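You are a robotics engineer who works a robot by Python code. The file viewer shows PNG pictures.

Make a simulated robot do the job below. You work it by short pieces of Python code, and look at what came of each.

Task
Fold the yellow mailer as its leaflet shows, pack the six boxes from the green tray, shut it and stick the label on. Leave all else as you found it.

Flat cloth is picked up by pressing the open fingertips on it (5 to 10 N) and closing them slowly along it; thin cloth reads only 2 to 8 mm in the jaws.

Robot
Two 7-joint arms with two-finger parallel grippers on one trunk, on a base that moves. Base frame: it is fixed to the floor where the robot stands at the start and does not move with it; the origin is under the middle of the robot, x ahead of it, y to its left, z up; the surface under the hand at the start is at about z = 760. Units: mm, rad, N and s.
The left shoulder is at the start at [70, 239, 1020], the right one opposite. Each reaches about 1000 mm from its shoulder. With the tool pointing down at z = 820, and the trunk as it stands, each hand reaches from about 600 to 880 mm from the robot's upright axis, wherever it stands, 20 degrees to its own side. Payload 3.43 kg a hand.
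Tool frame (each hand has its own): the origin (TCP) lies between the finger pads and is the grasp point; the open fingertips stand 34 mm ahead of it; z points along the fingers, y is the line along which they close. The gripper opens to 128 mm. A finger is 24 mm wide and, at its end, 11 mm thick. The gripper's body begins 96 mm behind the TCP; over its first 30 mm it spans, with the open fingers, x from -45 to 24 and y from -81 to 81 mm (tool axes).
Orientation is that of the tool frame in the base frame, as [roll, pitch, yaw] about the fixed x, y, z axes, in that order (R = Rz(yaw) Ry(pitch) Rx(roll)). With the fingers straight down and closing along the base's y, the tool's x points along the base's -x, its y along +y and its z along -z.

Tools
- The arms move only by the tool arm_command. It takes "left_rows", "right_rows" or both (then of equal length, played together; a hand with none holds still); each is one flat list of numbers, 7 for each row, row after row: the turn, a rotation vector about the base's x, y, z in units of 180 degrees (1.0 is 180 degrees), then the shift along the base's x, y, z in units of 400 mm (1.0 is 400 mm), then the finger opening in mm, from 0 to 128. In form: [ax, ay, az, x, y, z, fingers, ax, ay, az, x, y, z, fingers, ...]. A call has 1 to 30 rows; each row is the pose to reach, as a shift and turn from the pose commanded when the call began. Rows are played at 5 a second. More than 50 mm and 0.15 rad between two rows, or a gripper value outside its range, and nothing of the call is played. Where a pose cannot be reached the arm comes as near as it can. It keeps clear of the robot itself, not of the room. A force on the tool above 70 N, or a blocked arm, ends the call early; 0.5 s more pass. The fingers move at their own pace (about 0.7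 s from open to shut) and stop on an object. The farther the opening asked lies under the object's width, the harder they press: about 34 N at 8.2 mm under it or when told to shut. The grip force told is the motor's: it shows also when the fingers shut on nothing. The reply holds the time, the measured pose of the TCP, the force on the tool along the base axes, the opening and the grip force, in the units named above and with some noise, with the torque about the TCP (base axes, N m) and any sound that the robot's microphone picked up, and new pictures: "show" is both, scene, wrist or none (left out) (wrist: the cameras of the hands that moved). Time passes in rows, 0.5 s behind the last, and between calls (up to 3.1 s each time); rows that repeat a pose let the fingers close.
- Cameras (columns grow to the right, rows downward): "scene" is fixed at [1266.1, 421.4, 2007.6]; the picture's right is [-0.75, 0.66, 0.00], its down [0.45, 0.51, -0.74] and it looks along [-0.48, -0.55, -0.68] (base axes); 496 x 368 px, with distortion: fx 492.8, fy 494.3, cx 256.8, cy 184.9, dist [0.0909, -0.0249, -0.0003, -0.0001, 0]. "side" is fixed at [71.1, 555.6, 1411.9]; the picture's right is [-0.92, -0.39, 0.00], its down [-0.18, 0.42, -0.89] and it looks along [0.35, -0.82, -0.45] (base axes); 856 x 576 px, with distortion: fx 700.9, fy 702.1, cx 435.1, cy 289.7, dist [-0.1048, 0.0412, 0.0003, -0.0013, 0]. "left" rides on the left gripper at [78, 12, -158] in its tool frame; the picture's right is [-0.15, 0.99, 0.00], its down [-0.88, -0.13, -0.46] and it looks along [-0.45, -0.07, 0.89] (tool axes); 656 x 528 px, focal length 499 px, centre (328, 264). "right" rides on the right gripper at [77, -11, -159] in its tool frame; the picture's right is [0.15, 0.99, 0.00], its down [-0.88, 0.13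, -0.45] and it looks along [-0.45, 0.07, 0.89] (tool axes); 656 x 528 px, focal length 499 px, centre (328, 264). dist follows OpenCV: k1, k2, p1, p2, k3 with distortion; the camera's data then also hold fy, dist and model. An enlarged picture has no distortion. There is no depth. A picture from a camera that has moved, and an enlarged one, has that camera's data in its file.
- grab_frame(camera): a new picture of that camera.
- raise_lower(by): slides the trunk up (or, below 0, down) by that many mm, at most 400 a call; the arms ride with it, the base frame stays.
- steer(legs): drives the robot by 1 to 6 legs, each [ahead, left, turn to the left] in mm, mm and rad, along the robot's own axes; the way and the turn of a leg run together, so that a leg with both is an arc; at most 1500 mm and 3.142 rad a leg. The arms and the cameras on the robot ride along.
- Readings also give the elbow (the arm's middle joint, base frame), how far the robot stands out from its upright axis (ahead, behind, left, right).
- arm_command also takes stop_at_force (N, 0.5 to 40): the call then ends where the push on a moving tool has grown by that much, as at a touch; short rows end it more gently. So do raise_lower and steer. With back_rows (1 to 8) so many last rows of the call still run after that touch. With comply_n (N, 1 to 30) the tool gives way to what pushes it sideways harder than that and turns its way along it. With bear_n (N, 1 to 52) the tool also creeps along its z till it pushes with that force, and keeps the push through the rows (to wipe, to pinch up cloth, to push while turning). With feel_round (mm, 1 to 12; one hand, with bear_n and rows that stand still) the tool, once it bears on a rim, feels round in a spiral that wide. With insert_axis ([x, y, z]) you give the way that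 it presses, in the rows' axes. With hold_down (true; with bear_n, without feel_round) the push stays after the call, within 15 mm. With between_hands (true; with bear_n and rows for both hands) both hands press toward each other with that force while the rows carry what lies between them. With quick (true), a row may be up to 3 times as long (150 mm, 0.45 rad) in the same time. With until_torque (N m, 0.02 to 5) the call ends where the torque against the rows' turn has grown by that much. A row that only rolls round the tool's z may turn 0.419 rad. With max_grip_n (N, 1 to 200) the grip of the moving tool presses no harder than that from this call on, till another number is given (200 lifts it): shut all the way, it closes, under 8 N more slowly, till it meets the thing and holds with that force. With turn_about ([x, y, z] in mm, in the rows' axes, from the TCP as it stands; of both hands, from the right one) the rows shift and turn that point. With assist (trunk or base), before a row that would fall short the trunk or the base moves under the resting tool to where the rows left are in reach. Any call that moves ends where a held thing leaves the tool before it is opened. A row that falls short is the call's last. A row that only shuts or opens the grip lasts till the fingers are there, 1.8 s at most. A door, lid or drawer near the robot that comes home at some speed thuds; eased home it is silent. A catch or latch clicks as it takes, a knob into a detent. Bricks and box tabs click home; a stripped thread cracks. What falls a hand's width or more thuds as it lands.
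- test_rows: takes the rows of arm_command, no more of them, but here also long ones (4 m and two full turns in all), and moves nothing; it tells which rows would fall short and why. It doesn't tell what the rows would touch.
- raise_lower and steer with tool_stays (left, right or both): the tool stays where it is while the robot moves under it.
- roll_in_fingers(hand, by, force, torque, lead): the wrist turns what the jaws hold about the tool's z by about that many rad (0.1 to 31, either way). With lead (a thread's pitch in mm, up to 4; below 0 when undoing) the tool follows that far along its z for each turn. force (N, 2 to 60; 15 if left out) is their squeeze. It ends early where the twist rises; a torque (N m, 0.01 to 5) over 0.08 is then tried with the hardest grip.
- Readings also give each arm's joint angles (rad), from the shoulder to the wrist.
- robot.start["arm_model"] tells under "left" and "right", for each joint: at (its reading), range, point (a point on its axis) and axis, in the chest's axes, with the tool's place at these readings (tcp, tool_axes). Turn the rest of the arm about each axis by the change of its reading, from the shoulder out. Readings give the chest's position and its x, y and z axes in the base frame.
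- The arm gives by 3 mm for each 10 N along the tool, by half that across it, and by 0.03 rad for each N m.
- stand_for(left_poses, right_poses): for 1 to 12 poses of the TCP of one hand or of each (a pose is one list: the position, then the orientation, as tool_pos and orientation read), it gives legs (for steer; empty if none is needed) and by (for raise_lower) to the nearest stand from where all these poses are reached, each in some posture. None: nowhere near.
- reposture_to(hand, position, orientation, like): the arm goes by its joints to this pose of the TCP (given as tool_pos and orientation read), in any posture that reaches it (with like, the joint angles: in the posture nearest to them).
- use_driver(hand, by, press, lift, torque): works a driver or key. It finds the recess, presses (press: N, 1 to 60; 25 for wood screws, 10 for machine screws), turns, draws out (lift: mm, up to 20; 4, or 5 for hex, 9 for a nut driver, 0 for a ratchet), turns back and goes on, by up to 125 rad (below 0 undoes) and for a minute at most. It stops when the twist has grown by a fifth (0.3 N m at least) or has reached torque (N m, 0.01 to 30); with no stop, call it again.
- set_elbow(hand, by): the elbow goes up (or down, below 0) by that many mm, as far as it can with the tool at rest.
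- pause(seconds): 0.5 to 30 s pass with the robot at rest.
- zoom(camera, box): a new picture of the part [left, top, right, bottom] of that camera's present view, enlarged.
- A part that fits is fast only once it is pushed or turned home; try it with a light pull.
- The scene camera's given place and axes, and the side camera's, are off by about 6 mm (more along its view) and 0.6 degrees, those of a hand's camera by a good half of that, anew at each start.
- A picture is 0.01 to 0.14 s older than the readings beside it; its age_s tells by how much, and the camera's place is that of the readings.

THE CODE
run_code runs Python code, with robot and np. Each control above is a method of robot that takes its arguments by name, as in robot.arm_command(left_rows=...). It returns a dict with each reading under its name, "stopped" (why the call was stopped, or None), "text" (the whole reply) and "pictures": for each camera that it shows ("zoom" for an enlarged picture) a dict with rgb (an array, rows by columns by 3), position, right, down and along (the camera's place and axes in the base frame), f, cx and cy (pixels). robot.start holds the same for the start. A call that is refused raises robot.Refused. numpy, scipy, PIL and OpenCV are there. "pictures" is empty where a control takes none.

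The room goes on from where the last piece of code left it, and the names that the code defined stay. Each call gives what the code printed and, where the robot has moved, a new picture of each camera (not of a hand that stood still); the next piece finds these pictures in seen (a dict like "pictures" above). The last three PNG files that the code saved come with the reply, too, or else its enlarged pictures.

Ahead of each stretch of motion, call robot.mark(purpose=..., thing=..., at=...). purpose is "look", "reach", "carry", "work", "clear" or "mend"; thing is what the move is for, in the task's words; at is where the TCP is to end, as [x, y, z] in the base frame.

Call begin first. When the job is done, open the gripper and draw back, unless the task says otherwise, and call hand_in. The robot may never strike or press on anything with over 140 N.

Request:
begin()

```text
The code runs in /workdir/runs/start0.
time: 0.0
left_tool_pos: [515.7, -83.2, 919.8]
left_orientation: [3.14, 0.001, -3.141]
left_contact_force: [-0.3, 0.5, -0.4]
left_moment: [0.02, 0.0, -0.01]
left_grip_width: 128.0
left_grip_force: 0.1
left_joint angles: [1.663, 0.087, -1.306, 1.681, -1.447, 1.829, -1.518]
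left_elbow: [496.6, 247.0, 1072.2]
right_tool_pos: [342.2, -495.8, 938.0]
right_orientation: [3.14, 0.0, -3.141]
right_contact_force: [0.3, -0.2, -1.0]
right_moment: [-0.02, 0.01, 0.02]
right_grip_width: 127.8
right_grip_force: 0.1
right_joint angles: [0.44, 1.951, -0.222, 2.238, -1.154, 1.543, -2.606]
right_elbow: [33.5, -640.5, 1171.4]
trunk travel left (down, up): [-500.0, 440.0]
robot x, y, heading: [-4.2, 0.3, -0.003]
stands out: [584.0, 299.0, 312.0, 727.0]
chest position: [4.1, -2.0, 1020.0]
chest axes: [[1.0, 0.0, -0.003], [0.0, 1.0, 0.0022], [0.003, -0.0022, 1.0]]
at 0 s; pictures: scene, right, left, side
```

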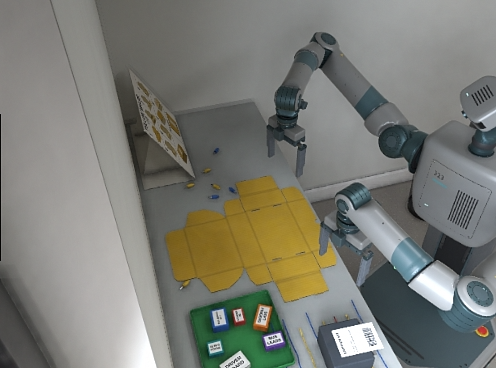

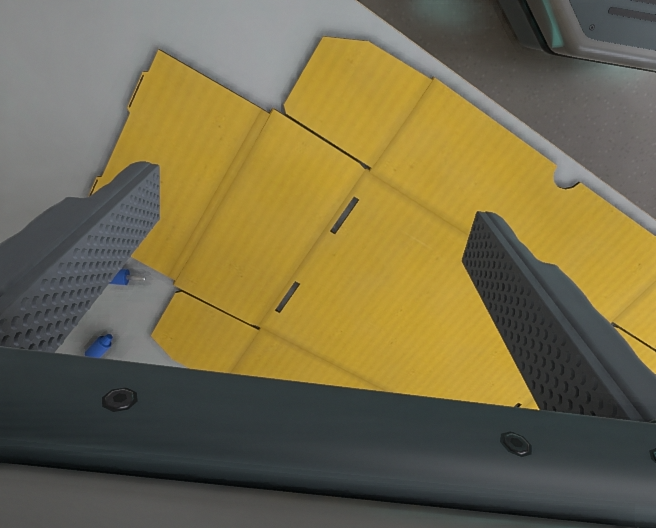

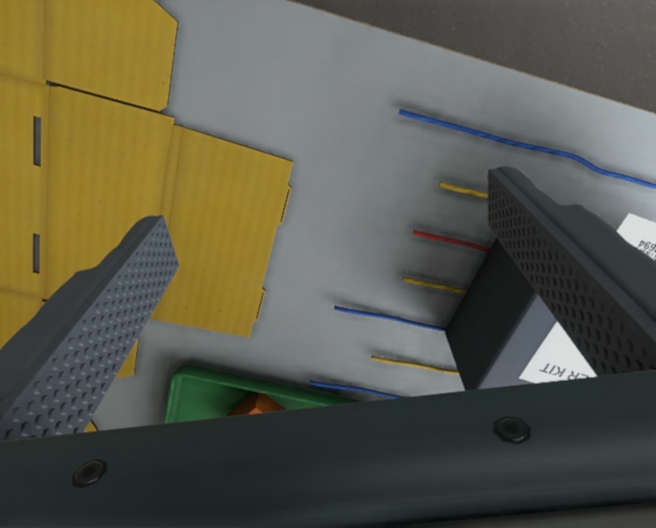

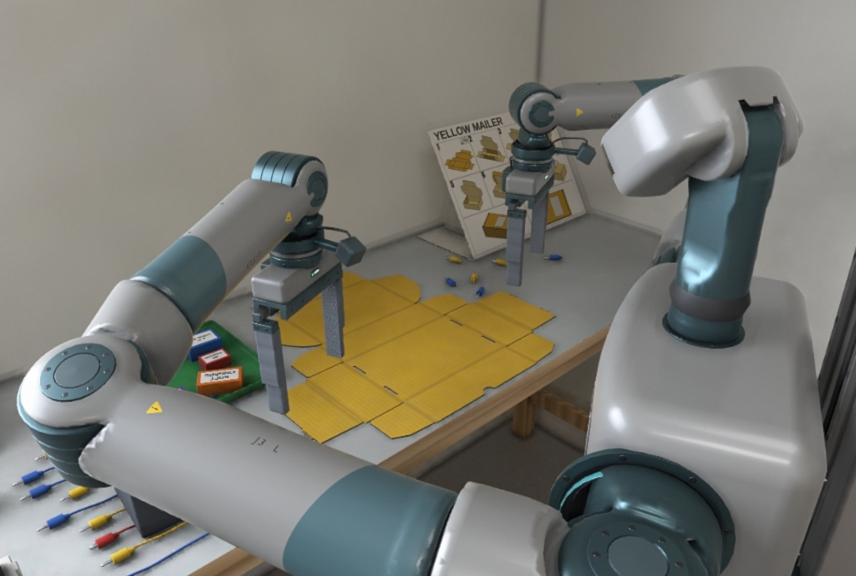

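```python
from PIL import Image
import cv2
print(robot.start.keys())
print(robot.start['arm_model'])
def save(p,name):
    Image.fromarray(np.asarray(p['rgb']).astype(np.uint8)).save(name)
r=robot.zoom(camera='side',box=[420,105,600,265]); save(r['pictures']['zoom'],'a.png')
print({k:v for k,v in r['pictures']['zoom'].items() if k!='rgb'}, r['pictures']['zoom']['rgb'].shape)
r=robot.zoom(camera='scene',box=[150,160,350,310]); save(r['pictures']['zoom'],'b.png')
r=robot.zoom(camera='scene',box=[170,260,400,368]); save(r['pictures']['zoom'],'c.png')
```

```text
dict_keys(['stopped', 'text', 'time', 'left_tool_pos', 'left_orientation', 'left_contact_force', 'left_moment', 'left_grip_width', 'left_grip_force', 'left_joint angles', 'left_elbow', 'right_tool_pos', 'right_orientation', 'right_contact_force', 'right_moment', 'right_grip_width', 'right_grip_force', 'right_joint angles', 'right_elbow', 'trunk travel left (down, up)', 'robot x, y, heading', 'stands out', 'chest position', 'chest axes', 'pictures', 'arm_model'])
{'left': {'at': [1.66365, 0.08709, -1.30568, 1.6811, -1.4474, 1.82963, -1.51896], 'range': [[-1.15192, 2.96706], [-0.40143, 2.56563], [-2.56563, 2.56563], [0.03491, 2.51327], [-2.86234, 2.86234], [-2.00713, 2.00713], [-3.00197, 3.00197]], 'point': [[66.9, 165.5, 0.2], [66.9, 241.6, 0.0], [194.4, 252.9, 12.3], [493.7, 247.7, 49.6], [520.6, 143.1, 81.6], [508.9, -77.6, 140.8], [509.2, -77.8, 85.8]], 'axis': [[0.0, -1.0, 0.0022], [-0.0956, 0.0021, 0.9954], [-0.9916, -0.0872, -0.0951], [0.115, -0.2631, -0.9579], [0.051, 0.9646, -0.2588], [0.9987, -0.0513, 0.0056], [-0.0054, 0.0032, 1.0]], 'slides': [False, False, False, False, False, False, False], 'tcp': [510.2, -78.4, -95.2], 'tool_axes': [[-1.0, -0.0005, -0.0054], [-0.0005, 1.0, -0.0032], [0.0054, -0.0032, -1.0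]]}, 'right': {'at': [0.44052, 1.95128, -0.22131, 2.23786, -1.15314, 1.54357, -2.60613], 'range': [[-1.15192, 2.96706], [-0.40143, 2.56563], [-2.56563, 2.56563], [0.03491, 2.51327], [-2.86234, 2.86234], [-2.00713, 2.00713], [-3.00197, 3.00197]], 'point': [[66.9, -161.1, 0.9], [66.9, -237.2, 1.1], [46.5, -356.5, 44.4], [30.3, -637.3, 153.3], [138.3, -607.8, 164.1], [335.1, -491.0, 158.5], [335.4, -491.2, 103.5]], 'axis': [[0.0, -1.0, 0.0022], [-0.9032, -0.0009, -0.4291], [-0.1594, -0.9278, 0.3374], [-0.1905, 0.3643, 0.9116], [0.8597, 0.5103, -0.0243], [-0.5106, 0.8598, -0.0054], [0.0052, -0.0032, -1.0]], 'slides': [False, False, False, False, False, False, False], 'tcp': [336.3, -491.7, -77.5], 'tool_axes': [[-1.0, -0.0004, -0.0052], [-0.0004, 1.0, -0.0032], [0.0052, -0.0032, -1.0]]}}
{'position': array([  71.1,  555.6, 1411.9]), 'right': array([-0.9218, -0.3876,  0.    ]), 'down': array([-0.1761,  0.4187, -0.8909]), 'along': array([ 0.3453, -0.8212, -0.4542]), 'f': 2483.9, 'cx': 158.4, 'cy': 662.3, 'age_s': 0.057} (575, 856, 3)
at 0 s; pictures: a.png, b.png, c.png
```

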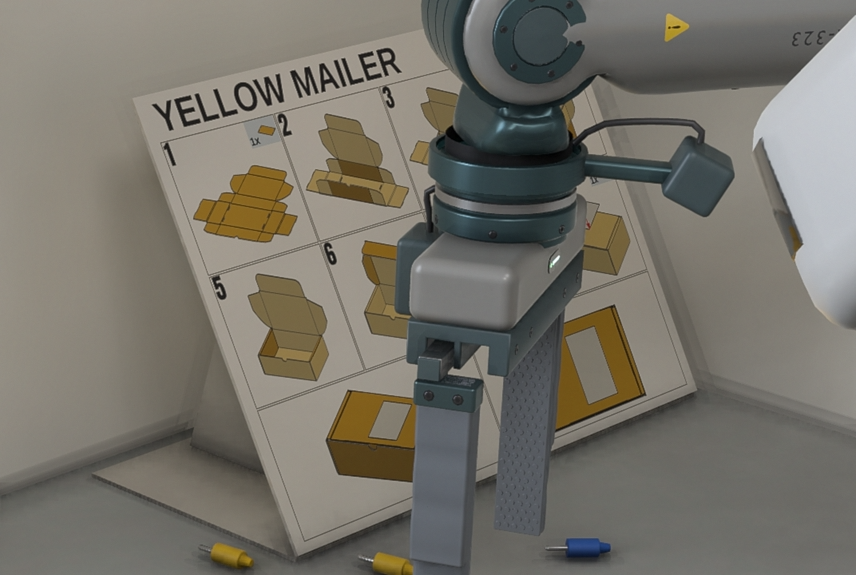

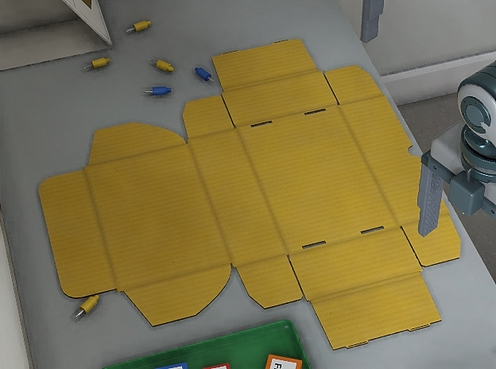

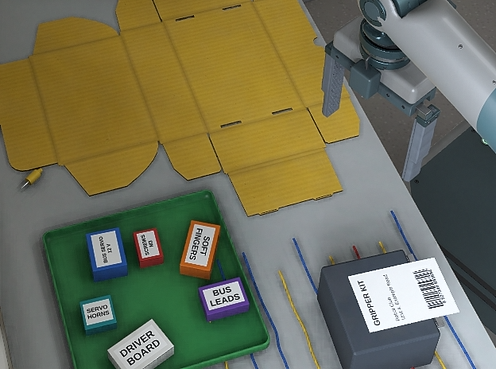

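```python
r=robot.zoom(camera='scene',box=[110,60,210,190]); save(r['pictures']['zoom'],'a.png')
print(r['pictures']['zoom']['rgb'].shape)
r=robot.zoom(camera='side',box=[430,130,530,215]); save(r['pictures']['zoom'],'b.png')
r=robot.zoom(camera='side',box=[250,260,570,460]); save(r['pictures']['zoom'],'c.png')
for k,p in robot.start['pictures'].items():
    print(k,{a:b for a,b in p.items() if a!='rgb'})
```

```text
(369, 496, 3)
scene {'position': array([1266.1,  421.4, 2007.6]), 'right': array([-0.7531,  0.6579,  0.    ]), 'down': array([ 0.4455,  0.51  , -0.7359]), 'along': array([-0.4841, -0.5542, -0.6771]), 'f': 492.8, 'cx': 256.8, 'cy': 184.9, 'fy': 494.3, 'dist': array([ 0.0909, -0.0249, -0.0003, -0.0001,  0.    ]), 'model': 'radial', 'age_s': 0.071}
right {'position': array([ 264.5, -507. , 1095.6]), 'right': array([-0.1457,  0.9894,  0.0024]), 'down': array([0.8811, 0.1287, 0.455 ]), 'along': array([ 0.4498,  0.0683, -0.8905]), 'f': 498.9, 'cx': 328.0, 'cy': 264.0, 'age_s': 0.028}
left {'position': array([ 436.9,  -71.6, 1079. ]), 'right': array([1.444e-01, 9.895e-01, 6.000e-04]), 'down': array([ 0.8816, -0.129 ,  0.4542]), 'along': array([ 0.4495, -0.065 , -0.8909]), 'f': 498.9, 'cx': 328.0, 'cy': 264.0, 'age_s': 0.036}
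side {'position': array([  71.1,  555.6, 1411.9]), 'right': array([-0.9218, -0.3876,  0.    ]), 'down': array([-0.1761,  0.4187, -0.8909]), 'along': array([ 0.3453, -0.8212, -0.4542]), 'f': 700.9, 'cx': 435.1, 'cy': 289.7, 'fy': 702.1, 'dist': array([-0.1048,  0.0412,  0.0003, -0.0013,  0.    ]), 'model': 'radial', 'age_s': 0.057}
at 0 s; pictures: a.png, b.png, c.png
```

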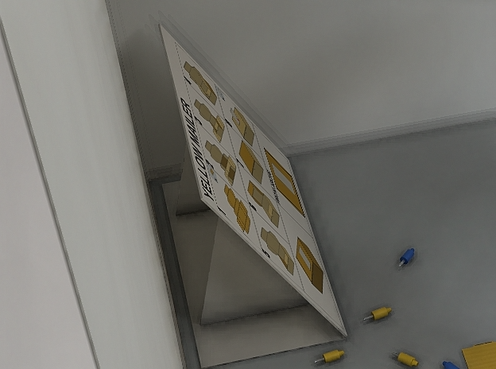

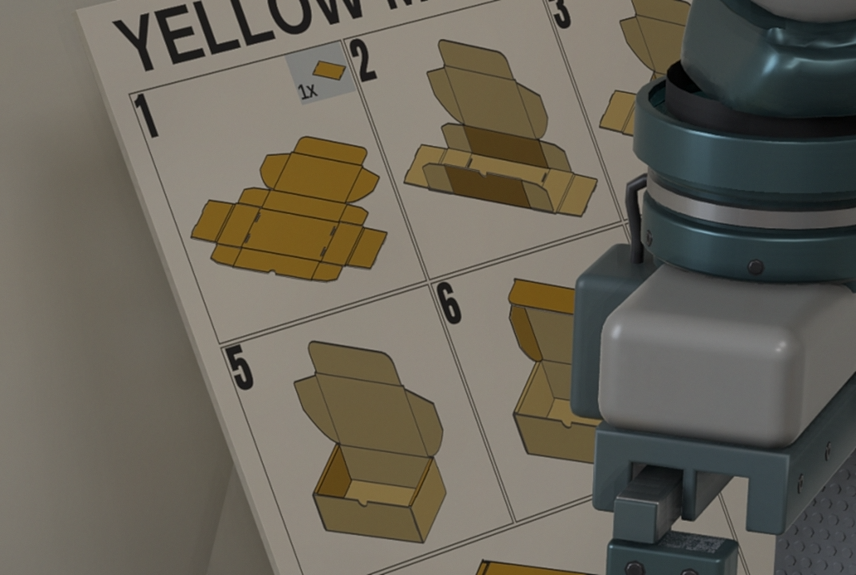

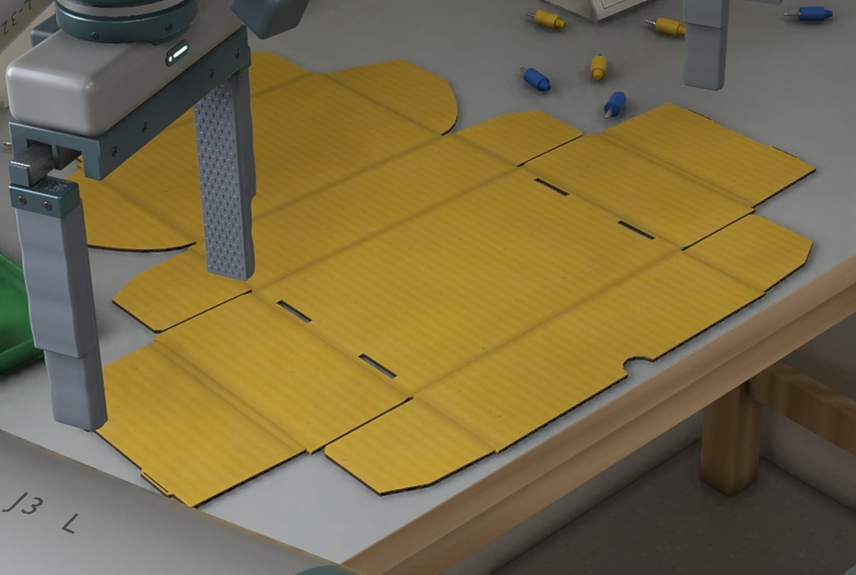

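```python
import numpy as np, cv2
from scipy.spatial.transform import Rotation as Rot
def Kof(p):
    return p['f'], p.get('fy',p['f']), p['cx'], p['cy']
def proj(p,X):
    X=np.asarray(X,float); d=X-np.asarray(p['position'])
    x=d@np.asarray(p['right']); y=d@np.asarray(p['down']); z=d@np.asarray(p['along'])
    x=x/z;y=y/z
    if p.get('dist') is not None:
        k1,k2,p1,p2,k3=p['dist']; r2=x*x+y*y; f=1+k1*r2+k2*r2*r2+k3*r2**3
        x,y=x*f+2*p1*x*y+p2*(r2+2*x*x), y*f+p1*(r2+2*y*y)+2*p2*x*y
    fx,fy,cx,cy=Kof(p)
    return np.stack([fx*x+cx,fy*y+cy],-1)
def ray(p,uv):
    fx,fy,cx,cy=Kof(p)
    if p.get('dist') is not None:
        q=cv2.undistortPoints(np.array([[uv]],float),np.array([[fx,0,cx],[0,fy,cy],[0,0,1]]),np.array(p['dist']))[0,0]
    else: q=np.array([(uv[0]-cx)/fx,(uv[1]-cy)/fy])
    d=q[0]*np.asarray(p['right'])+q[1]*np.asarray(p['down'])+np.asarray(p['along'])
    return np.asarray(p['position'],float), d/np.linalg.norm(d)
def onz(p,uv,z):
    o,d=ray(p,uv); return o+d*(z-o[2])/d[2]
def tri(obs):
    A=np.zeros((3,3));b=np.zeros(3);R=[]
    for p,uv in obs:
        o,d=ray(p,uv);M=np.eye(3)-np.outer(d,d);A+=M;b+=M@o;R.append((o,M))
    X=np.linalg.solve(A,b); return X,[round(float(np.linalg.norm(M@(X-o))),1) for o,M in R]
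def warp(p,O,U,V,W,H):
    # image whose pixel (i,j) = O+i*U+j*V
    ii,jj=np.meshgrid(np.arange(W),np.arange(H))
    X=np.asarray(O)+ii[...,None]*np.asarray(U)+jj[...,None]*np.asarray(V)
    uv=proj(p,X).astype(np.float32)
    return cv2.remap(np.asarray(p['rgb']).astype(np.uint8),uv[...,0],uv[...,1],cv2.INTER_CUBIC)
S=robot.start['pictures']
zs=robot.zoom(camera='scene',box=[150,160,350,310])['pictures']['zoom']
zd=robot.zoom(camera='side',box=[250,260,570,460])['pictures']['zoom']
# slot ends etc.
pts={'fl corner base':[(zs,(402,227)),(zd,(412,398)),(S['left'],(46,82))],
 'bl corner base':[(zs,(288,254)),(zd,(252,291)),(S['left'],(45,298))],
 'fr corner base':[(zs,(339,105)),(zd,(683,250)),(S['right'],(370,169))],
 'br corner base':[(zs,(235,127)),(zd,(518,166)),(S['right'],(259,328))],
 'L inner front':[(zs,(441,320)),(zd,(194,505)),(S['left'],(293,161))],
 'R inner front':[(zs,(302,39)),(zd,(816,169)),(S['right'],(158,49))],
}
for k,o in pts.items():
    print(k,tri(o),[onz(p,uv,762).round(1) for p,uv in o])
```

```text
fl corner base (array([ 453.65591822, -236.56412036,  769.43097931]), [3.0, 2.6, 4.9]) [array([ 450.9, -237.4,  762. ]), array([ 460.6, -244.9,  762. ]), array([ 450.8, -244.7,  762. ])]
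bl corner base (array([ 595.47474303, -300.6180447 ,  767.5053133 ]), [1.2, 3.2, 3.7]) [array([ 593.5, -302.6,  762. ]), array([ 603.9, -309.2,  762. ]), array([ 594.5, -305.6,  762. ])]
fr corner base (array([ 358.48264152, -459.8628747 ,  763.17450987]), [4.4, 4.7, 4.3]) [array([ 355.6, -456.6,  762. ]), array([ 364.2, -464.2,  762. ]), array([ 356.6, -463.6,  762. ])]
br corner base (array([ 501.24612559, -524.06480083,  763.05583036]), [4.0, 6.0, 5.0]) [array([ 497.9, -521.8,  762. ]), array([ 508.9, -528.1,  762. ]), array([ 498.1, -527.8,  762. ])]
L inner front (array([ 521.51578545, -104.32177164,  766.54303771]), [2.7, 2.8, 3.3]) [array([ 520.5, -103.5,  762. ]), array([ 528. , -111.7,  762. ]), array([ 519.7, -106.3,  762. ])]
R inner front (array([ 303.19694698, -600.10196384,  766.15921461]), [4.8, 5.0, 5.6]) [array([ 298.6, -598.5,  762. ]), array([ 309.7, -607. ,  762. ]), array([ 301.2, -606.5,  762. ])]
at 0 s; pictures: 008_zoom.png, 009_zoom.png
```

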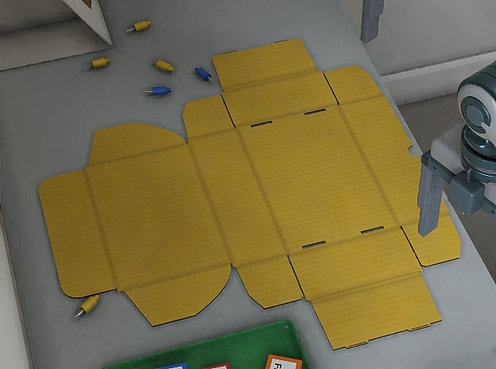

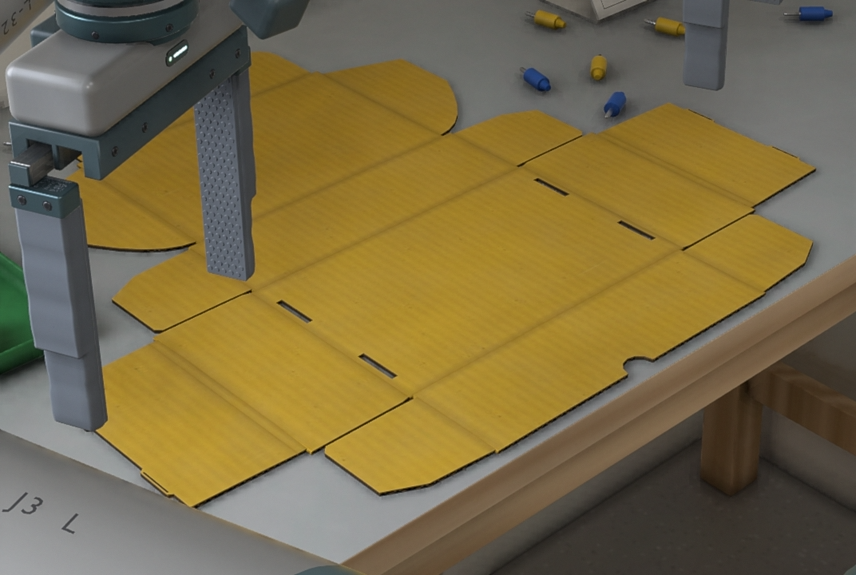

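```python
th=np.radians(-23.7)
U=np.array([np.cos(th),np.sin(th),0]);V=np.array([-np.sin(th),np.cos(th),0]);Z=np.array([0,0,1.])
C0=np.array([475.,-384.,0])
def topview(p,z,ur,vr,s=2,grid=50,C=None,U_=None,V_=None):
    C=C0 if C is None else C; U_=U if U_ is None else U_; V_=V if V_ is None else V_
    W=int((vr[1]-vr[0])*s);H=int((ur[1]-ur[0])*s)
    O=C+U_*ur[1]+V_*vr[1]+Z*z
    im=warp(p,O,-V_/s,-U_/s,W,H).copy()
    if grid:
        for u in range(int(np.ceil(ur[0]/grid))*grid,int(ur[1])+1,grid):
            j=int((ur[1]-u)*s)
            cv2.putText(im,str(u),(2,j-2),0,0.4,(255,0,0),1)
            for v in range(int(np.ceil(vr[0]/grid))*grid,int(vr[1])+1,grid):
                i=int((vr[1]-v)*s); cv2.drawMarker(im,(i,j),(255,0,0),cv2.MARKER_CROSS,7,1)
        for v in range(int(np.ceil(vr[0]/grid))*grid,int(vr[1])+1,grid):
            i=int((vr[1]-v)*s); cv2.putText(im,str(v),(i+2,12),0,0.4,(255,0,0),1)
    return im
def sv(im,n): Image.fromarray(im).save(n)
sv(topview(zs,764,(-200,430),(-330,330),s=1.6),'a.png')
sv(topview(zd,766,(-200,430),(-330,330),s=1.6),'b.png')
sv(topview(S['scene'],762,(-300,600),(-750,900),s=0.8,grid=100),'c.png')
```

```text
at 0 s; pictures: a.png, b.png, c.png
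```

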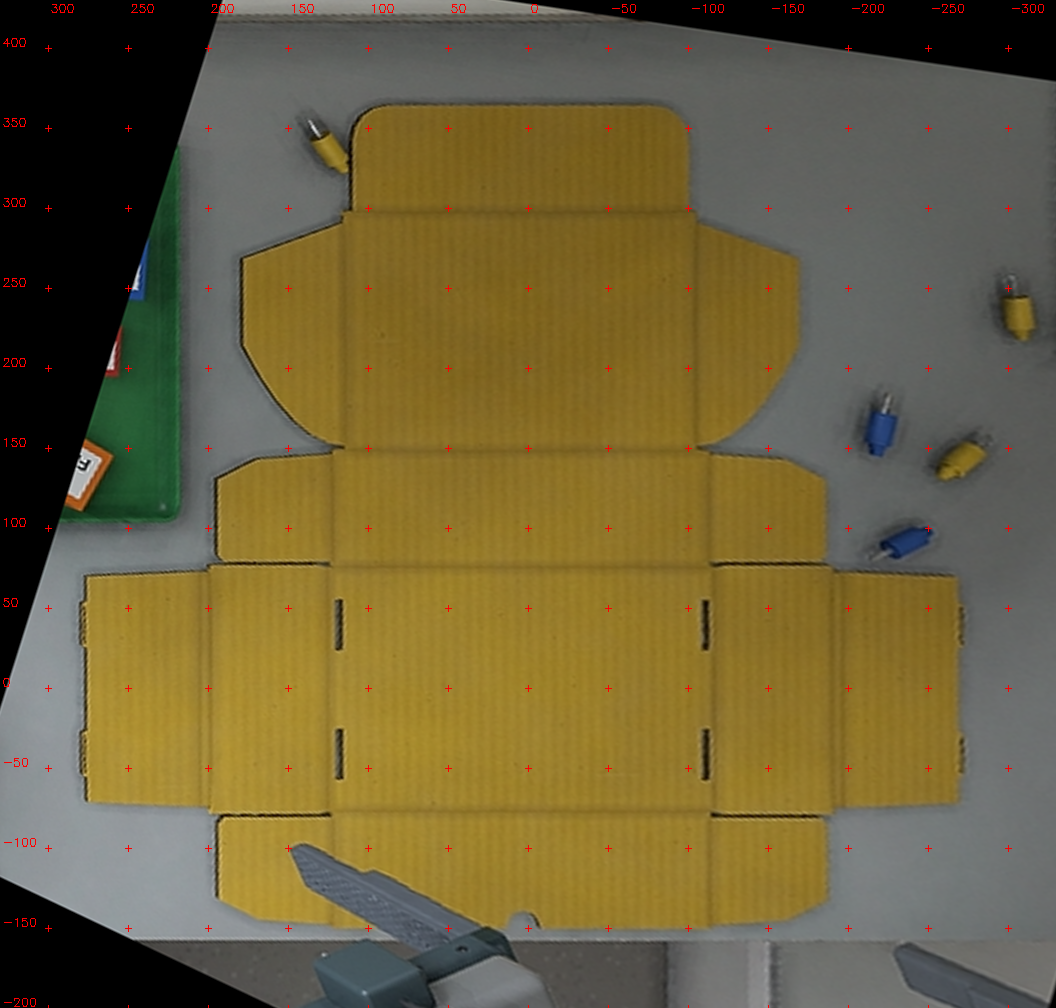

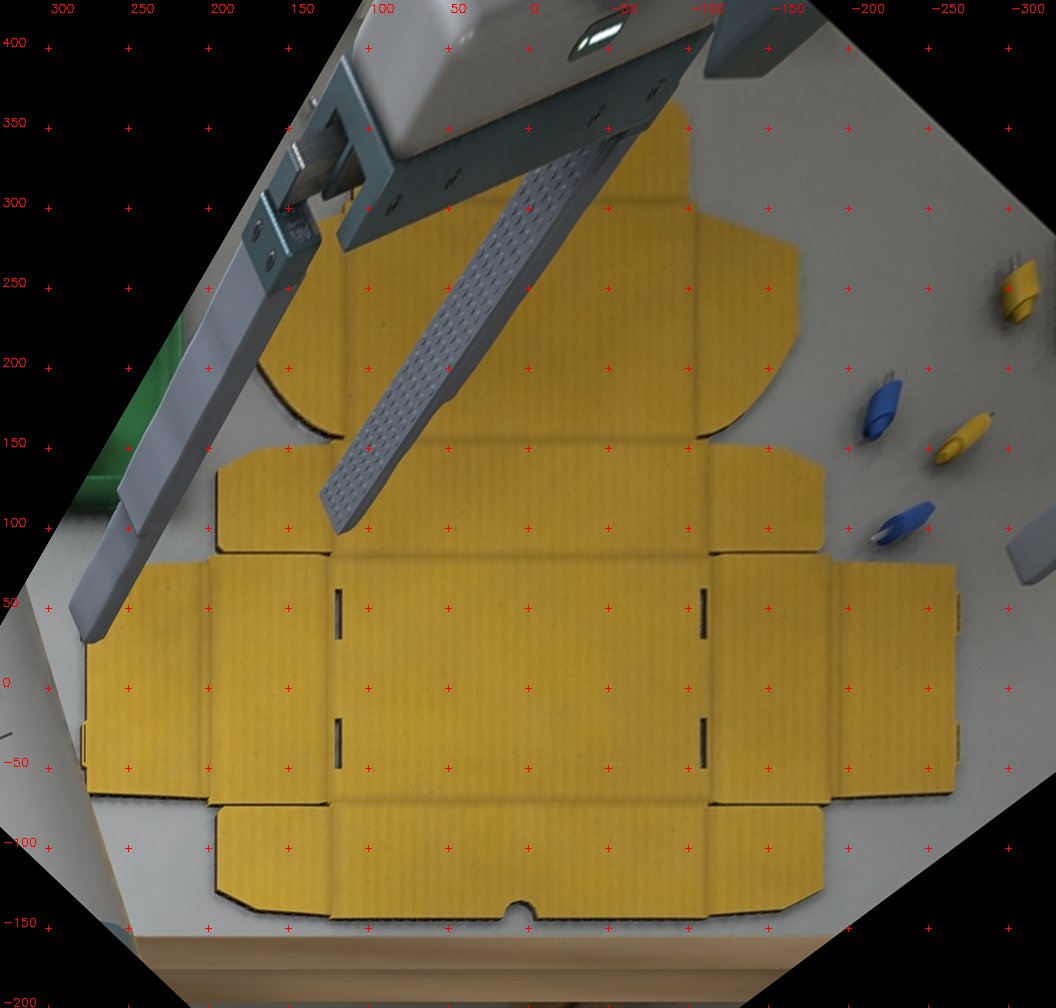

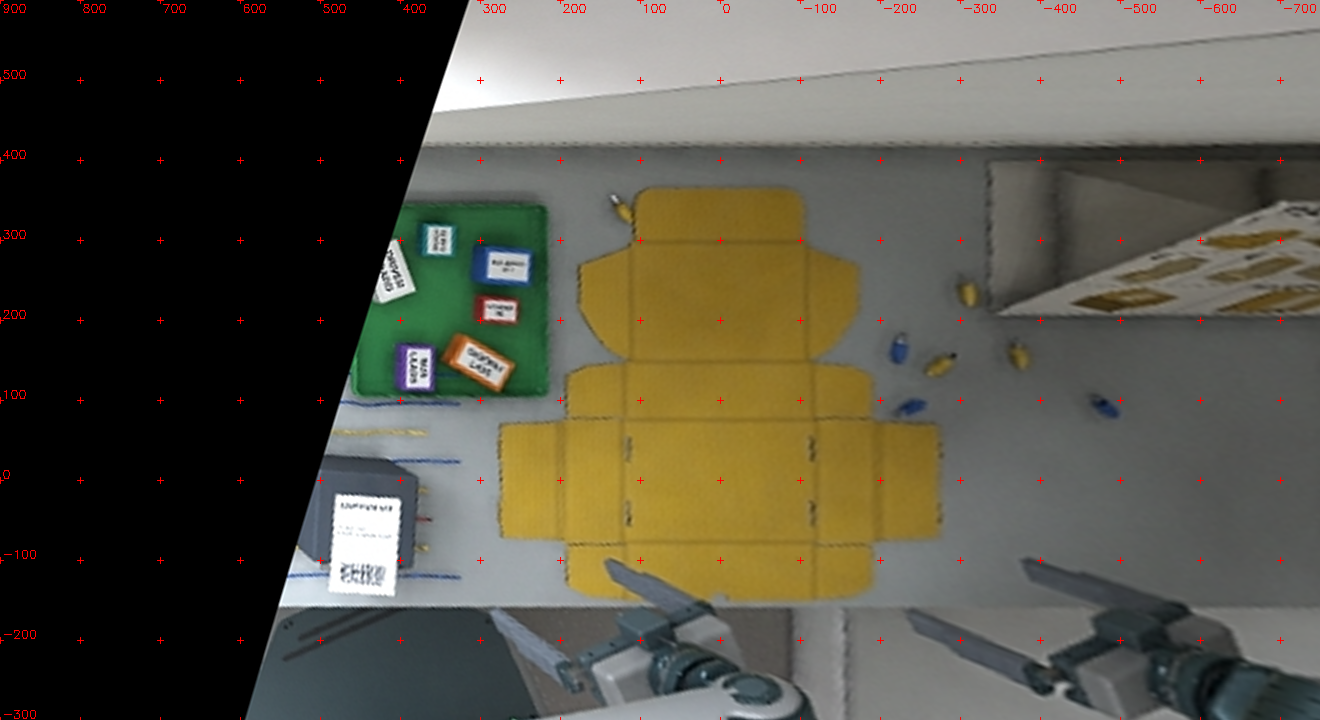

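```python
r=robot.zoom(camera='side',box=[240,350,360,445]); save(r['pictures']['zoom'],'a.png'); z1=r['pictures']['zoom']
r=robot.zoom(camera='side',box=[470,195,610,300]); save(r['pictures']['zoom'],'b.png'); z2=r['pictures']['zoom']
r=robot.zoom(camera='right',box=[70,30,230,210]); save(r['pictures']['zoom'],'c.png'); z3=r['pictures']['zoom']
```

```text
at 0 s; pictures: a.png, b.png, c.png
```

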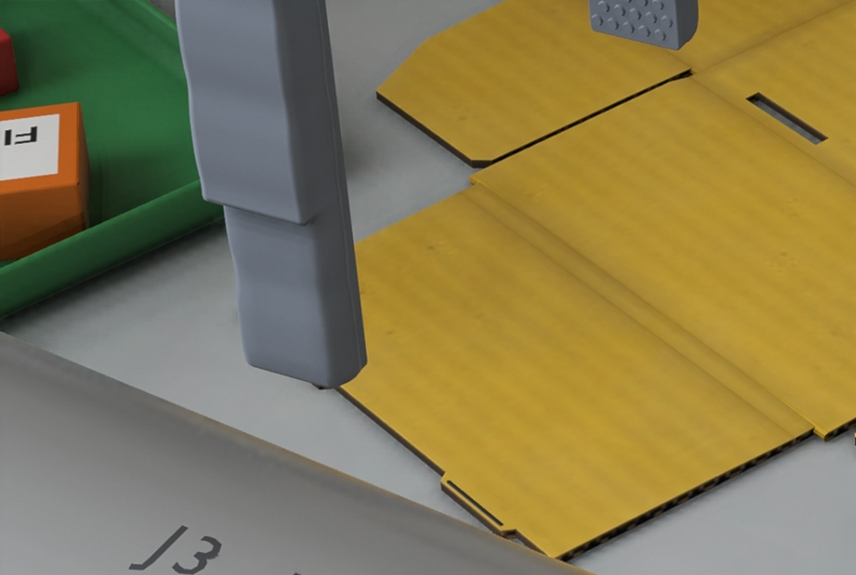

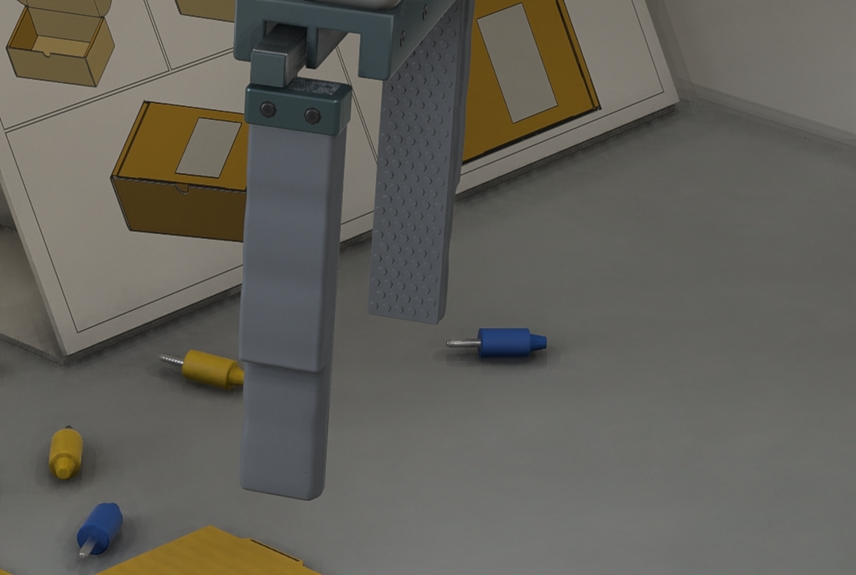

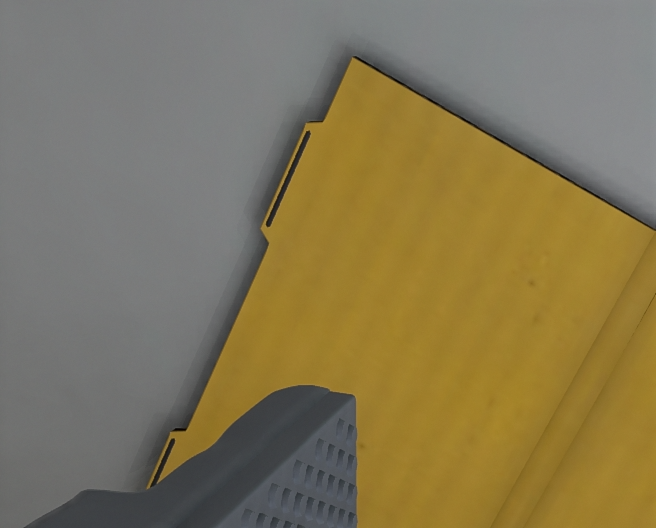

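```python
from scipy.optimize import least_squares
AM=robot.start['arm_model']
def fk(hand,q,full=False):
    m=AM[hand];R=np.eye(3);t=np.zeros(3);pts=[]
    for i in range(7):
        p=np.array(m['point'][i]);a=np.array(m['axis'][i]);a=a/np.linalg.norm(a)
        pts.append(R@p+t)
        Ri=Rot.from_rotvec(a*(q[i]-m['at'][i])).as_matrix()
        t=R@(p-Ri@p)+t;R=R@Ri
    P=R@np.array(m['tcp'])+t;Rt=R@np.array(m['tool_axes']).T
    return (P,Rt,np.array(pts)) if full else (P,Rt)
def ik(hand,P,Rt,q0,w=0.02):
    rg=np.array(AM[hand]['range']);lo=rg[:,0]+0.05;hi=rg[:,1]-0.05
    q0=np.clip(q0,lo+1e-3,hi-1e-3)
    def res(q):
        p,r=fk(hand,q)
        return np.r_[(p-P),300*Rot.from_matrix(r@Rt.T).as_rotvec(),w*100*(q-q0),3*((q-(lo+hi)/2)/((hi-lo)/2))**6]
    s=least_squares(res,q0,bounds=(lo,hi),max_nfev=60)
    r=res(s.x);return s.x,np.linalg.norm(r[:3]),np.linalg.norm(r[3:6])/300
def ori(z,x):
    z=np.array(z,float);z/=np.linalg.norm(z);x=np.array(x,float);x-=z*(x@z);x/=np.linalg.norm(x)
    return np.c_[x,np.cross(z,x),z]
sd=lambda a:np.sin(np.radians(a));cd=lambda a:np.cos(np.radians(a))
# poses in the box frame (u,v,h): TCP, R
PR={'front0':([-86,-20,37],ori([0.05,0,-1],[0,1,0])),
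 'front1':([-85,-20,90],ori([sd(25),0,-cd(25)],[0,1,0])),
 'far0':([303,0,37],ori([-0.05,0,-1],[0,1,0])),
 'far1':([220,0,240],ori([-0.2,0,-1],[0,1,0])),
 'far2':([-40,0,220],ori([0,0,-1],[0,1,0])),
 'side0':([0,-205,37],ori([0,0.05,-1],[-1,0,0])),
 'side1':([0,-130,130],ori([0,0.4,-1],[-1,0,0])),
 'side2':([0,-80,60],ori([0,0,-1],[-1,0,0])),
 'hold':([0,-100,25],ori([0,sd(45),-cd(45)],[0,1,0]))}
PL={'hold':([0,90,25],ori([0,-sd(55),-cd(55)],[0,-1,0])),
 'side0':([0,213,37],ori([0,-0.05,-1],[-1,0,0])),
 'side1':([0,130,130],ori([0,-0.4,-1],[-1,0,0])),
 'side2':([0,80,60],ori([0,0,-1],[-1,0,0])),
 'tray1':([300,350,40],ori([0,0,-1],[-1,0,0])),
 'tray2':([260,410,40],ori([0,0,-1],[0,-1,0])),
 'box':([0,-70,40],ori([0,0,-1],[-1,0,0])),
 'label':([-140,440,90],ori([1,0,-0.3],[0,-1,0]))}
for D,v0,dz in [(490,60,60),(490,60,160),(520,100,100),(560,100,50)]:
    print('stand',D,v0,dz)
    for hand,PP in (('right',PR),('left',PL)):
        q=np.array(AM[hand]['at'])
        for k,(p,R) in PP.items():
            P=np.array([p[0]+D,p[1]-v0,p[2]+762-1020-dz])
            q,e,er=ik(hand,P,R,q)
            print('  ',hand,k,q.round(2),round(e,1),round(er,3),fk(hand,q,True)[2][3].round())
```

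```text
stand 490 60 60
   right front0 [-1.1   2.52  0.93  2.44 -1.65  0.93  0.16] 66.7 0.14 [ 399. -467.  149.]
   right front1 [-1.1   2.52  1.09  2.46 -1.81  1.11  0.27] 70.8 0.18 [ 398. -464.  154.]
   right far0 [-1.1   2.52  0.88  1.73 -1.23  0.8  -0.67] 192.2 0.373 [ 399. -468.  147.]
   right far1 [-1.1   2.52  1.25  1.63 -1.06  1.32 -0.63] 125.8 0.323 [ 397. -463.  158.]
   right far2 [-1.1   2.52  1.43  2.2  -1.19  1.35 -0.04] 42.5 0.11 [ 395. -462.  164.]
   right side0 [-1.03  2.37  0.68  2.16 -1.47  0.91 -1.97] 0.1 0.0 [ 355. -521.  146.]
   right side1 [-0.9   2.32  0.76  2.16 -1.09  0.78 -2.19] 0.0 0.0 [ 324. -535.  175.]
   right side2 [-1.1   2.52  0.92  2.19 -1.45  1.01 -1.73] 28.6 0.064 [ 399. -467.  149.]
   right hold [-1.1   2.38  0.47  2.08 -0.08  0.3  -1.85] 0.2 0.0 [ 366. -521.  122.]
   left hold [ 0.82  0.75 -1.05  2.08 -1.6   0.92 -0.55] 0.0 0.0 [ 323.  512. -214.]
   left side0 [ 1.42  0.7  -1.52  2.14 -1.68  1.55 -1.71] 0.0 0.0 [411. 494. -50.]
   left side1 [ 1.48  0.67 -1.37  2.14 -1.51  1.36 -1.68] 0.0 0.0 [421. 484. -24.]
   left side2 [ 1.6   0.35 -1.67  1.99 -1.58  1.48 -1.5 ] 0.0 0.0 [481. 357.   8.]
   left tray1 [ 1.54  0.44 -1.66  0.84 -1.52  1.48 -2.73] 0.1 0.0 [469. 393. -14.]
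   left tray2 [ 1.57  0.62 -1.72  1.07 -1.5   1.45 -1.13] 0.0 0.0 [434. 465.  -3.]
   left box [ 1.6  -0.01 -1.72  1.68 -1.56  1.42 -1.46] 0.0 0.0 [495. 205.   7.]
   left label [ 2.13  2.52 -2.52  2.46 -2.26  0.22 -1.57] 70.8 0.185 [-204.  508. -202.]
stand 490 60 160
   right front0 [ 1.    0.5  -1.4   2.27 -2.08  1.8   0.1 ] 0.1 0.0 [ 401. -413. -205.]
   right front1 [ 1.43  0.38 -1.88  2.46 -2.28  1.69  0.56] 14.7 0.03 [ 471. -366.  -66.]
   right far0 [ 1.36 -0.14 -1.44  0.22 -1.76  1.44 -1.21] 3.3 0.008 [ 479. -147.  -82.]
   right far1 [ 1.7   0.15 -1.7   0.93 -1.26  1.7  -0.79] 0.0 0.0 [ 492. -271.   53.]
   right far2 [ 1.78  0.45 -1.71  2.17 -1.43  1.43  0.12] 0.0 0.0 [ 458. -395.   82.]
   right side0 [ 1.51  0.92 -1.93  2.08 -1.79  1.19 -1.94] 0.0 0.0 [ 349. -560.  -27.]
   right side1 [ 1.53  0.97 -1.73  2.14 -1.53  1.07 -2.01] 0.0 0.0 [ 334. -573.  -14.]
   right side2 [ 1.49  0.62 -1.83  2.08 -1.78  1.33 -1.65] 0.0 0.0 [ 431. -462.  -36.]
   right hold [ 1.15  1.   -1.67  1.95 -1.31  0.64 -0.95] 0.0 0.0 [ 301. -581. -107.]
   left hold [ 0.7   0.72 -1.12  1.93 -1.62  0.82 -0.76] 0.0 0.0 [ 298.  501. -253.]
   left side0 [ 1.25  0.69 -1.59  2.07 -1.88  1.45 -1.75] 0.0 0.0 [ 400.  489. -111.]
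   left side1 [ 1.29  0.68 -1.43  2.12 -1.71  1.28 -1.72] 0.0 0.0 [409. 485. -92.]
   left side2 [ 1.39  0.34 -1.69  1.94 -1.8   1.46 -1.52] 0.0 0.0 [474. 355. -79.]
   left tray1 [ 1.38  0.39 -1.6   0.73 -1.62  1.38 -2.79] 0.1 0.0 [469. 373. -76.]
   left tray2 [ 1.38  0.59 -1.6   0.99 -1.63  1.37 -1.16] 0.0 0.0 [435. 451. -73.]
   left box [ 1.39 -0.02 -1.75  1.61 -1.76  1.41 -1.48] 0.0 0.0 [487. 203. -82.]
   left label [ 2.09  2.52 -2.52  2.46 -2.29  0.33 -1.54] 68.5 0.166 [-212.  508. -190.]
stand 520 100 100
   right front0 [ 1.15  0.6  -1.35  2.29 -1.9   1.77  0.04] 0.1 0.0 [ 409. -453. -143.]
   right front1 [ 1.54  0.54 -1.75  2.46 -2.09  1.63  0.37] 20.5 0.047 [ 450. -431.  -13.]
   right far0 [ 1.45 -0.09 -1.45  0.19 -1.71  1.5  -1.29] 10.5 0.028 [ 488. -165.  -47.]
   right far1 [ 1.79  0.12 -1.78  0.71 -1.18  1.78 -0.98] 0.0 0.0 [ 487. -256.   89.]
   right far2 [ 1.95  0.54 -1.75  2.1  -1.28  1.43 -0.07] 0.0 0.0 [ 425. -431.  137.]
   right side0 [ 1.63  0.99 -1.9   2.02 -1.64  1.26 -2.11] 0.0 0.0 [ 327. -579.    7.]
   right side1 [ 1.64  1.03 -1.7   2.05 -1.35  1.17 -2.17] 0.0 0.0 [ 316. -587.   16.]
   right side2 [ 1.61  0.71 -1.82  2.05 -1.64  1.36 -1.8 ] 0.0 0.0 [ 412. -492.   10.]
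   right hold [ 1.32  1.06 -1.71  1.91 -1.1   0.75 -1.08] 0.0 0.0 [ 295. -596.  -61.]
   left hold [ 0.77  0.61 -1.03  1.92 -1.66  0.95 -0.61] 0.0 0.0 [ 337.  463. -251.]
   left side0 [ 1.36  0.59 -1.54  2.   -1.76  1.52 -1.73] 0.0 0.0 [434. 452. -78.]
   left side1 [ 1.41  0.56 -1.39  2.02 -1.6   1.34 -1.71] 0.0 0.0 [442. 444. -55.]
   left side2 [ 1.51  0.25 -1.67  1.82 -1.65  1.48 -1.56] 0.0 0.0 [489. 315. -27.]
   left tray1 [ 1.47  0.24 -1.62  0.51 -1.56  1.45 -2.87] 0.3 0.001 [489. 310. -43.]
   left tray2 [ 1.49  0.48 -1.66  0.88 -1.55  1.43 -1.17] 0.0 0.0 [460. 410. -36.]
   left box [ 1.5  -0.11 -1.71  1.46 -1.63  1.44 -1.57] 0.0 0.0 [488. 163. -35.]
   left label [ 2.26  2.52 -2.52  2.46 -2.11  0.43 -1.67] 86.5 0.222 [-175.  507. -235.]
stand 560 100 50
   right front0 [-1.1   2.52  0.91  2.27 -1.56  0.96 -0.04] 41.6 0.09 [ 399. -467.  148.]
   right front1 [-1.1   2.52  1.04  2.46 -1.96  1.17  0.33] 27.3 0.066 [ 398. -465.  152.]
   right far0 [-1.1   2.52  0.85  1.6  -1.19  0.8  -0.8 ] 207.2 0.403 [ 399. -468.  147.]
   right far1 [-1.1   2.52  1.22  1.49 -1.08  1.32 -0.77] 139.7 0.359 [ 397. -463.  158.]
   right far2 [-1.1   2.52  1.38  2.01 -1.19  1.42 -0.24] 27.8 0.072 [ 396. -462.  162.]
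   right side0 [-1.05  2.36  0.69  1.91 -1.31  0.96 -2.26] 0.1 0.0 [ 357. -522.  140.]
   right side1 [-0.94  2.33  0.77  1.91 -0.93  0.89 -2.46] 0.0 0.0 [ 331. -533.  167.]
   right side2 [-1.1   2.52  0.89  1.98 -1.35  1.04 -1.97] 19.0 0.044 [ 399. -467.  148.]
   right hold [-1.1   2.41  0.46  1.83  0.    0.53 -1.91] 0.2 0.0 [ 372. -513.  125.]
   left hold [ 0.91  0.59 -1.05  1.85 -1.56  0.99 -0.61] 0.0 0.0 [ 372.  456. -214.]
   left side0 [ 1.47  0.56 -1.53  1.88 -1.65  1.54 -1.82] 0.0 0.0 [445. 443. -38.]
   left side1 [ 1.52  0.54 -1.39  1.88 -1.48  1.37 -1.81] 0.0 0.0 [451. 433. -15.]
   left side2 [ 1.62  0.23 -1.67  1.7  -1.54  1.48 -1.68] 0.0 0.0 [491. 310.  17.]
   left tray1 [ 1.53  0.15 -1.6   0.33 -1.57  1.48 -2.95] 17.5 0.047 [495. 275. -17.]
   left tray2 [ 1.54  0.32 -1.64  0.51 -1.52  1.51 -1.37] 0.1 0.0 [484. 344. -13.]
   left box [ 1.58 -0.12 -1.68  1.34 -1.54  1.47 -1.69] 0.0 0.0 [489. 159.   0.]
   left label [ 2.15  2.12 -2.52  2.46 -2.81  0.35 -0.73] 88.2 0.244 [ -91.  617. -137.]
at 0 s; pictures: none, as the robot has not moved
```

```python
def B(u,v,h=0,z0=762): return C0+U*u+V*v+Z*(z0+h)
tgt=C0+U*(-550)+V*80
st=robot.start['robot x, y, heading']
dth=th-st[2]
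d=(tgt[:2]-np.array(st[:2]));a=-(st[2]+dth/2)
leg=[float(d[0]*np.cos(a)-d[1]*np.sin(a)),float(d[0]*np.sin(a)+d[1]*np.cos(a)),float(dth)]
print(leg)
robot.mark(purpose='reach',thing='yellow mailer',at=B(-34,-3,158).round().tolist())
r=robot.steer(legs=[leg]); last=r
print(r['text'])
zl=robot.zoom(camera='side',box=[420,100,600,265])['pictures']['zoom']; save(zl,'a.png')
```

```text
[26.182619761348633, -86.4293294432626, -0.41064303272265607]
time: 1.7
left_tool_pos: [451.0, -366.8, 920.9]
left_orientation: [3.138, -0.003, 2.738]
left_contact_force: [0.9, -0.3, -0.3]
left_moment: [0.0, 0.02, 0.04]
left_grip_width: 128.0
left_grip_force: 0.1
left_joint angles: [1.663, 0.087, -1.306, 1.679, -1.447, 1.831, -1.52]
left_elbow: [562.2, -57.7, 1068.6]
right_tool_pos: [128.5, -678.1, 939.1]
right_orientation: [-3.141, -0.003, 2.737]
right_contact_force: [1.1, 0.6, 0.7]
right_moment: [0.0, 0.01, 0.03]
right_grip_width: 127.8
right_grip_force: 0.1
right_joint angles: [0.436, 1.951, -0.216, 2.238, -1.152, 1.545, -2.606]
right_elbow: [-213.2, -693.8, 1167.4]
trunk travel left (down, up): [-500.0, 440.0]
robot x, y, heading: [8.3, -91.6, -0.405]
stands out: [585.0, 299.0, 313.0, 726.0]
chest position: [11.3, -90.8, 1019.1]
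chest axes: [[0.9192, -0.3938, -0.0031], [0.3938, 0.9192, 0.001], [0.0025, -0.0022, 1.0]]
at 2 s; pictures: scene, right, left, side, a.png
```

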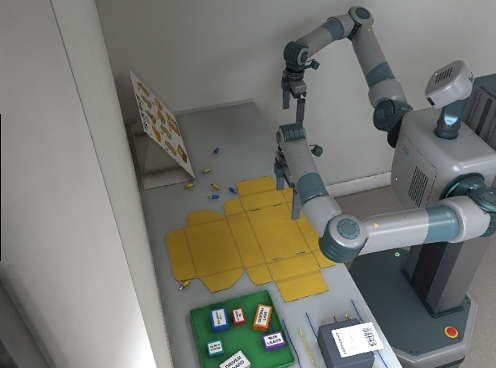

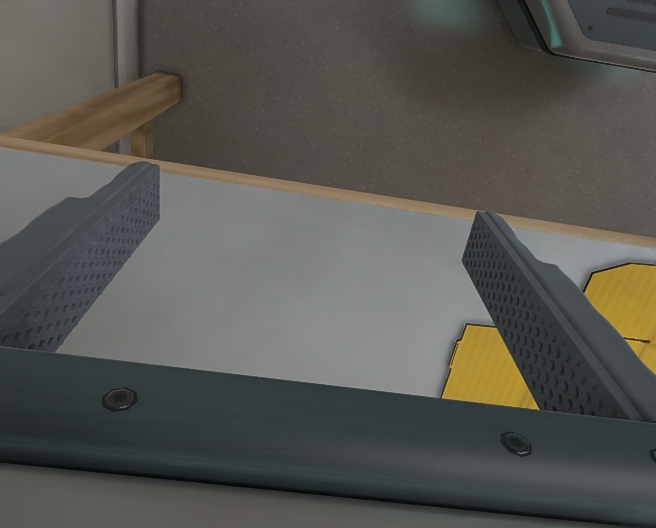

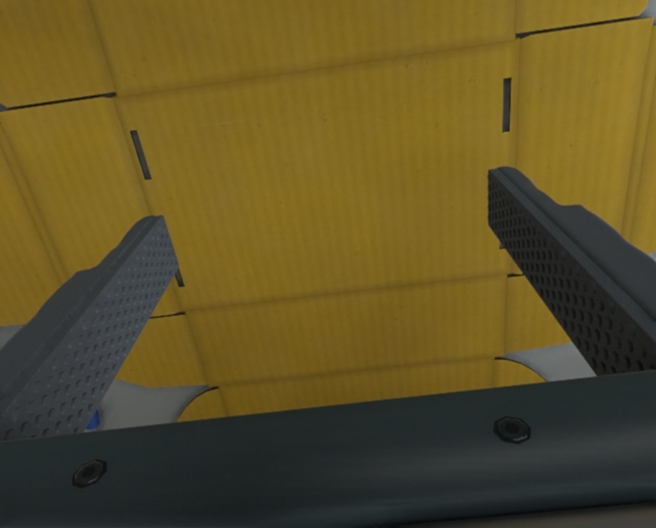

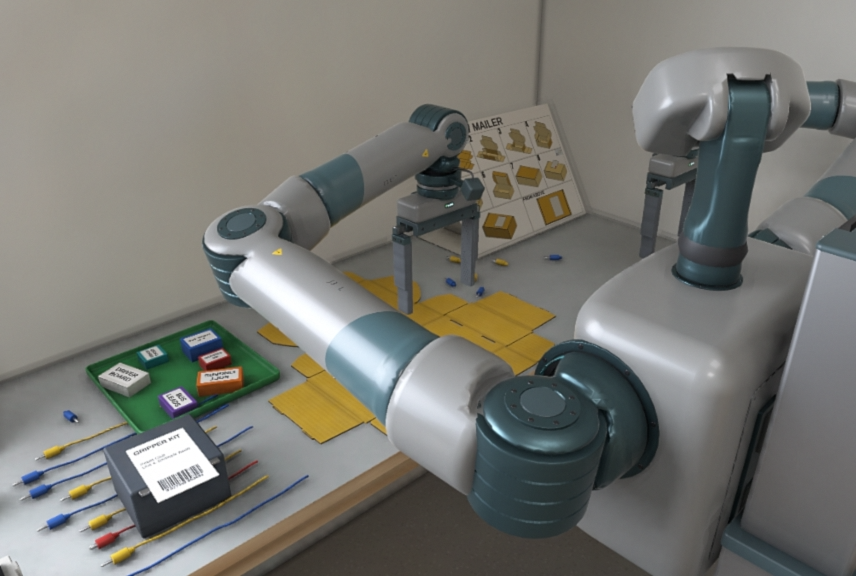

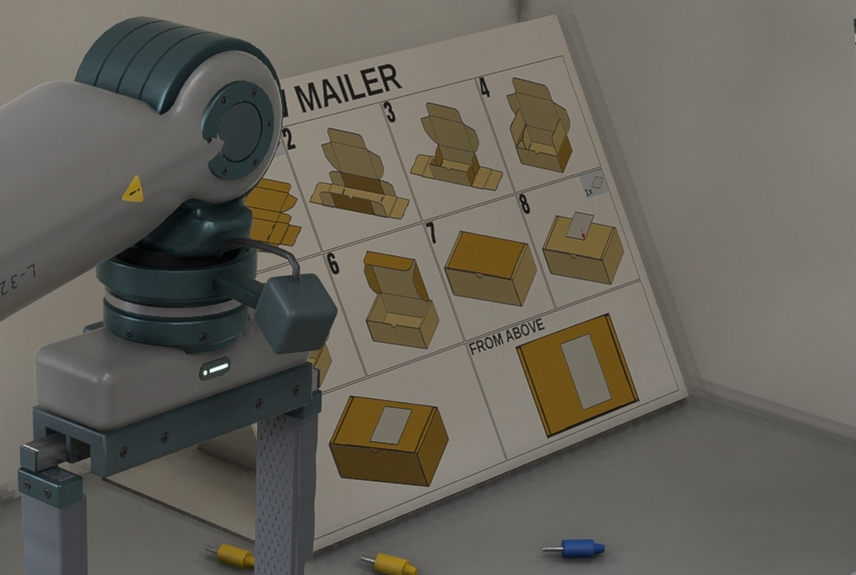

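```python
S1=dict(seen)
za=robot.zoom(camera='side',box=[485,112,585,190])['pictures']['zoom']; save(za,'a.png')
zb=robot.zoom(camera='side',box=[475,175,590,250])['pictures']['zoom']; save(zb,'b.png')
zlab=robot.zoom(camera='side',box=[80,400,260,550])['pictures']['zoom']; save(zlab,'c.png')
ztray_side=robot.zoom(camera='side',box=[80,310,290,440])['pictures']['zoom']; save(ztray_side,'../tray_side.png') if False else None
ztray_scene=robot.zoom(camera='scene',box=[185,285,300,368])['pictures']['zoom']
zlab_scene=robot.zoom(camera='scene',box=[300,300,400,368])['pictures']['zoom']
```

```text
at 2 s; pictures: a.png, b.png, c.png
```

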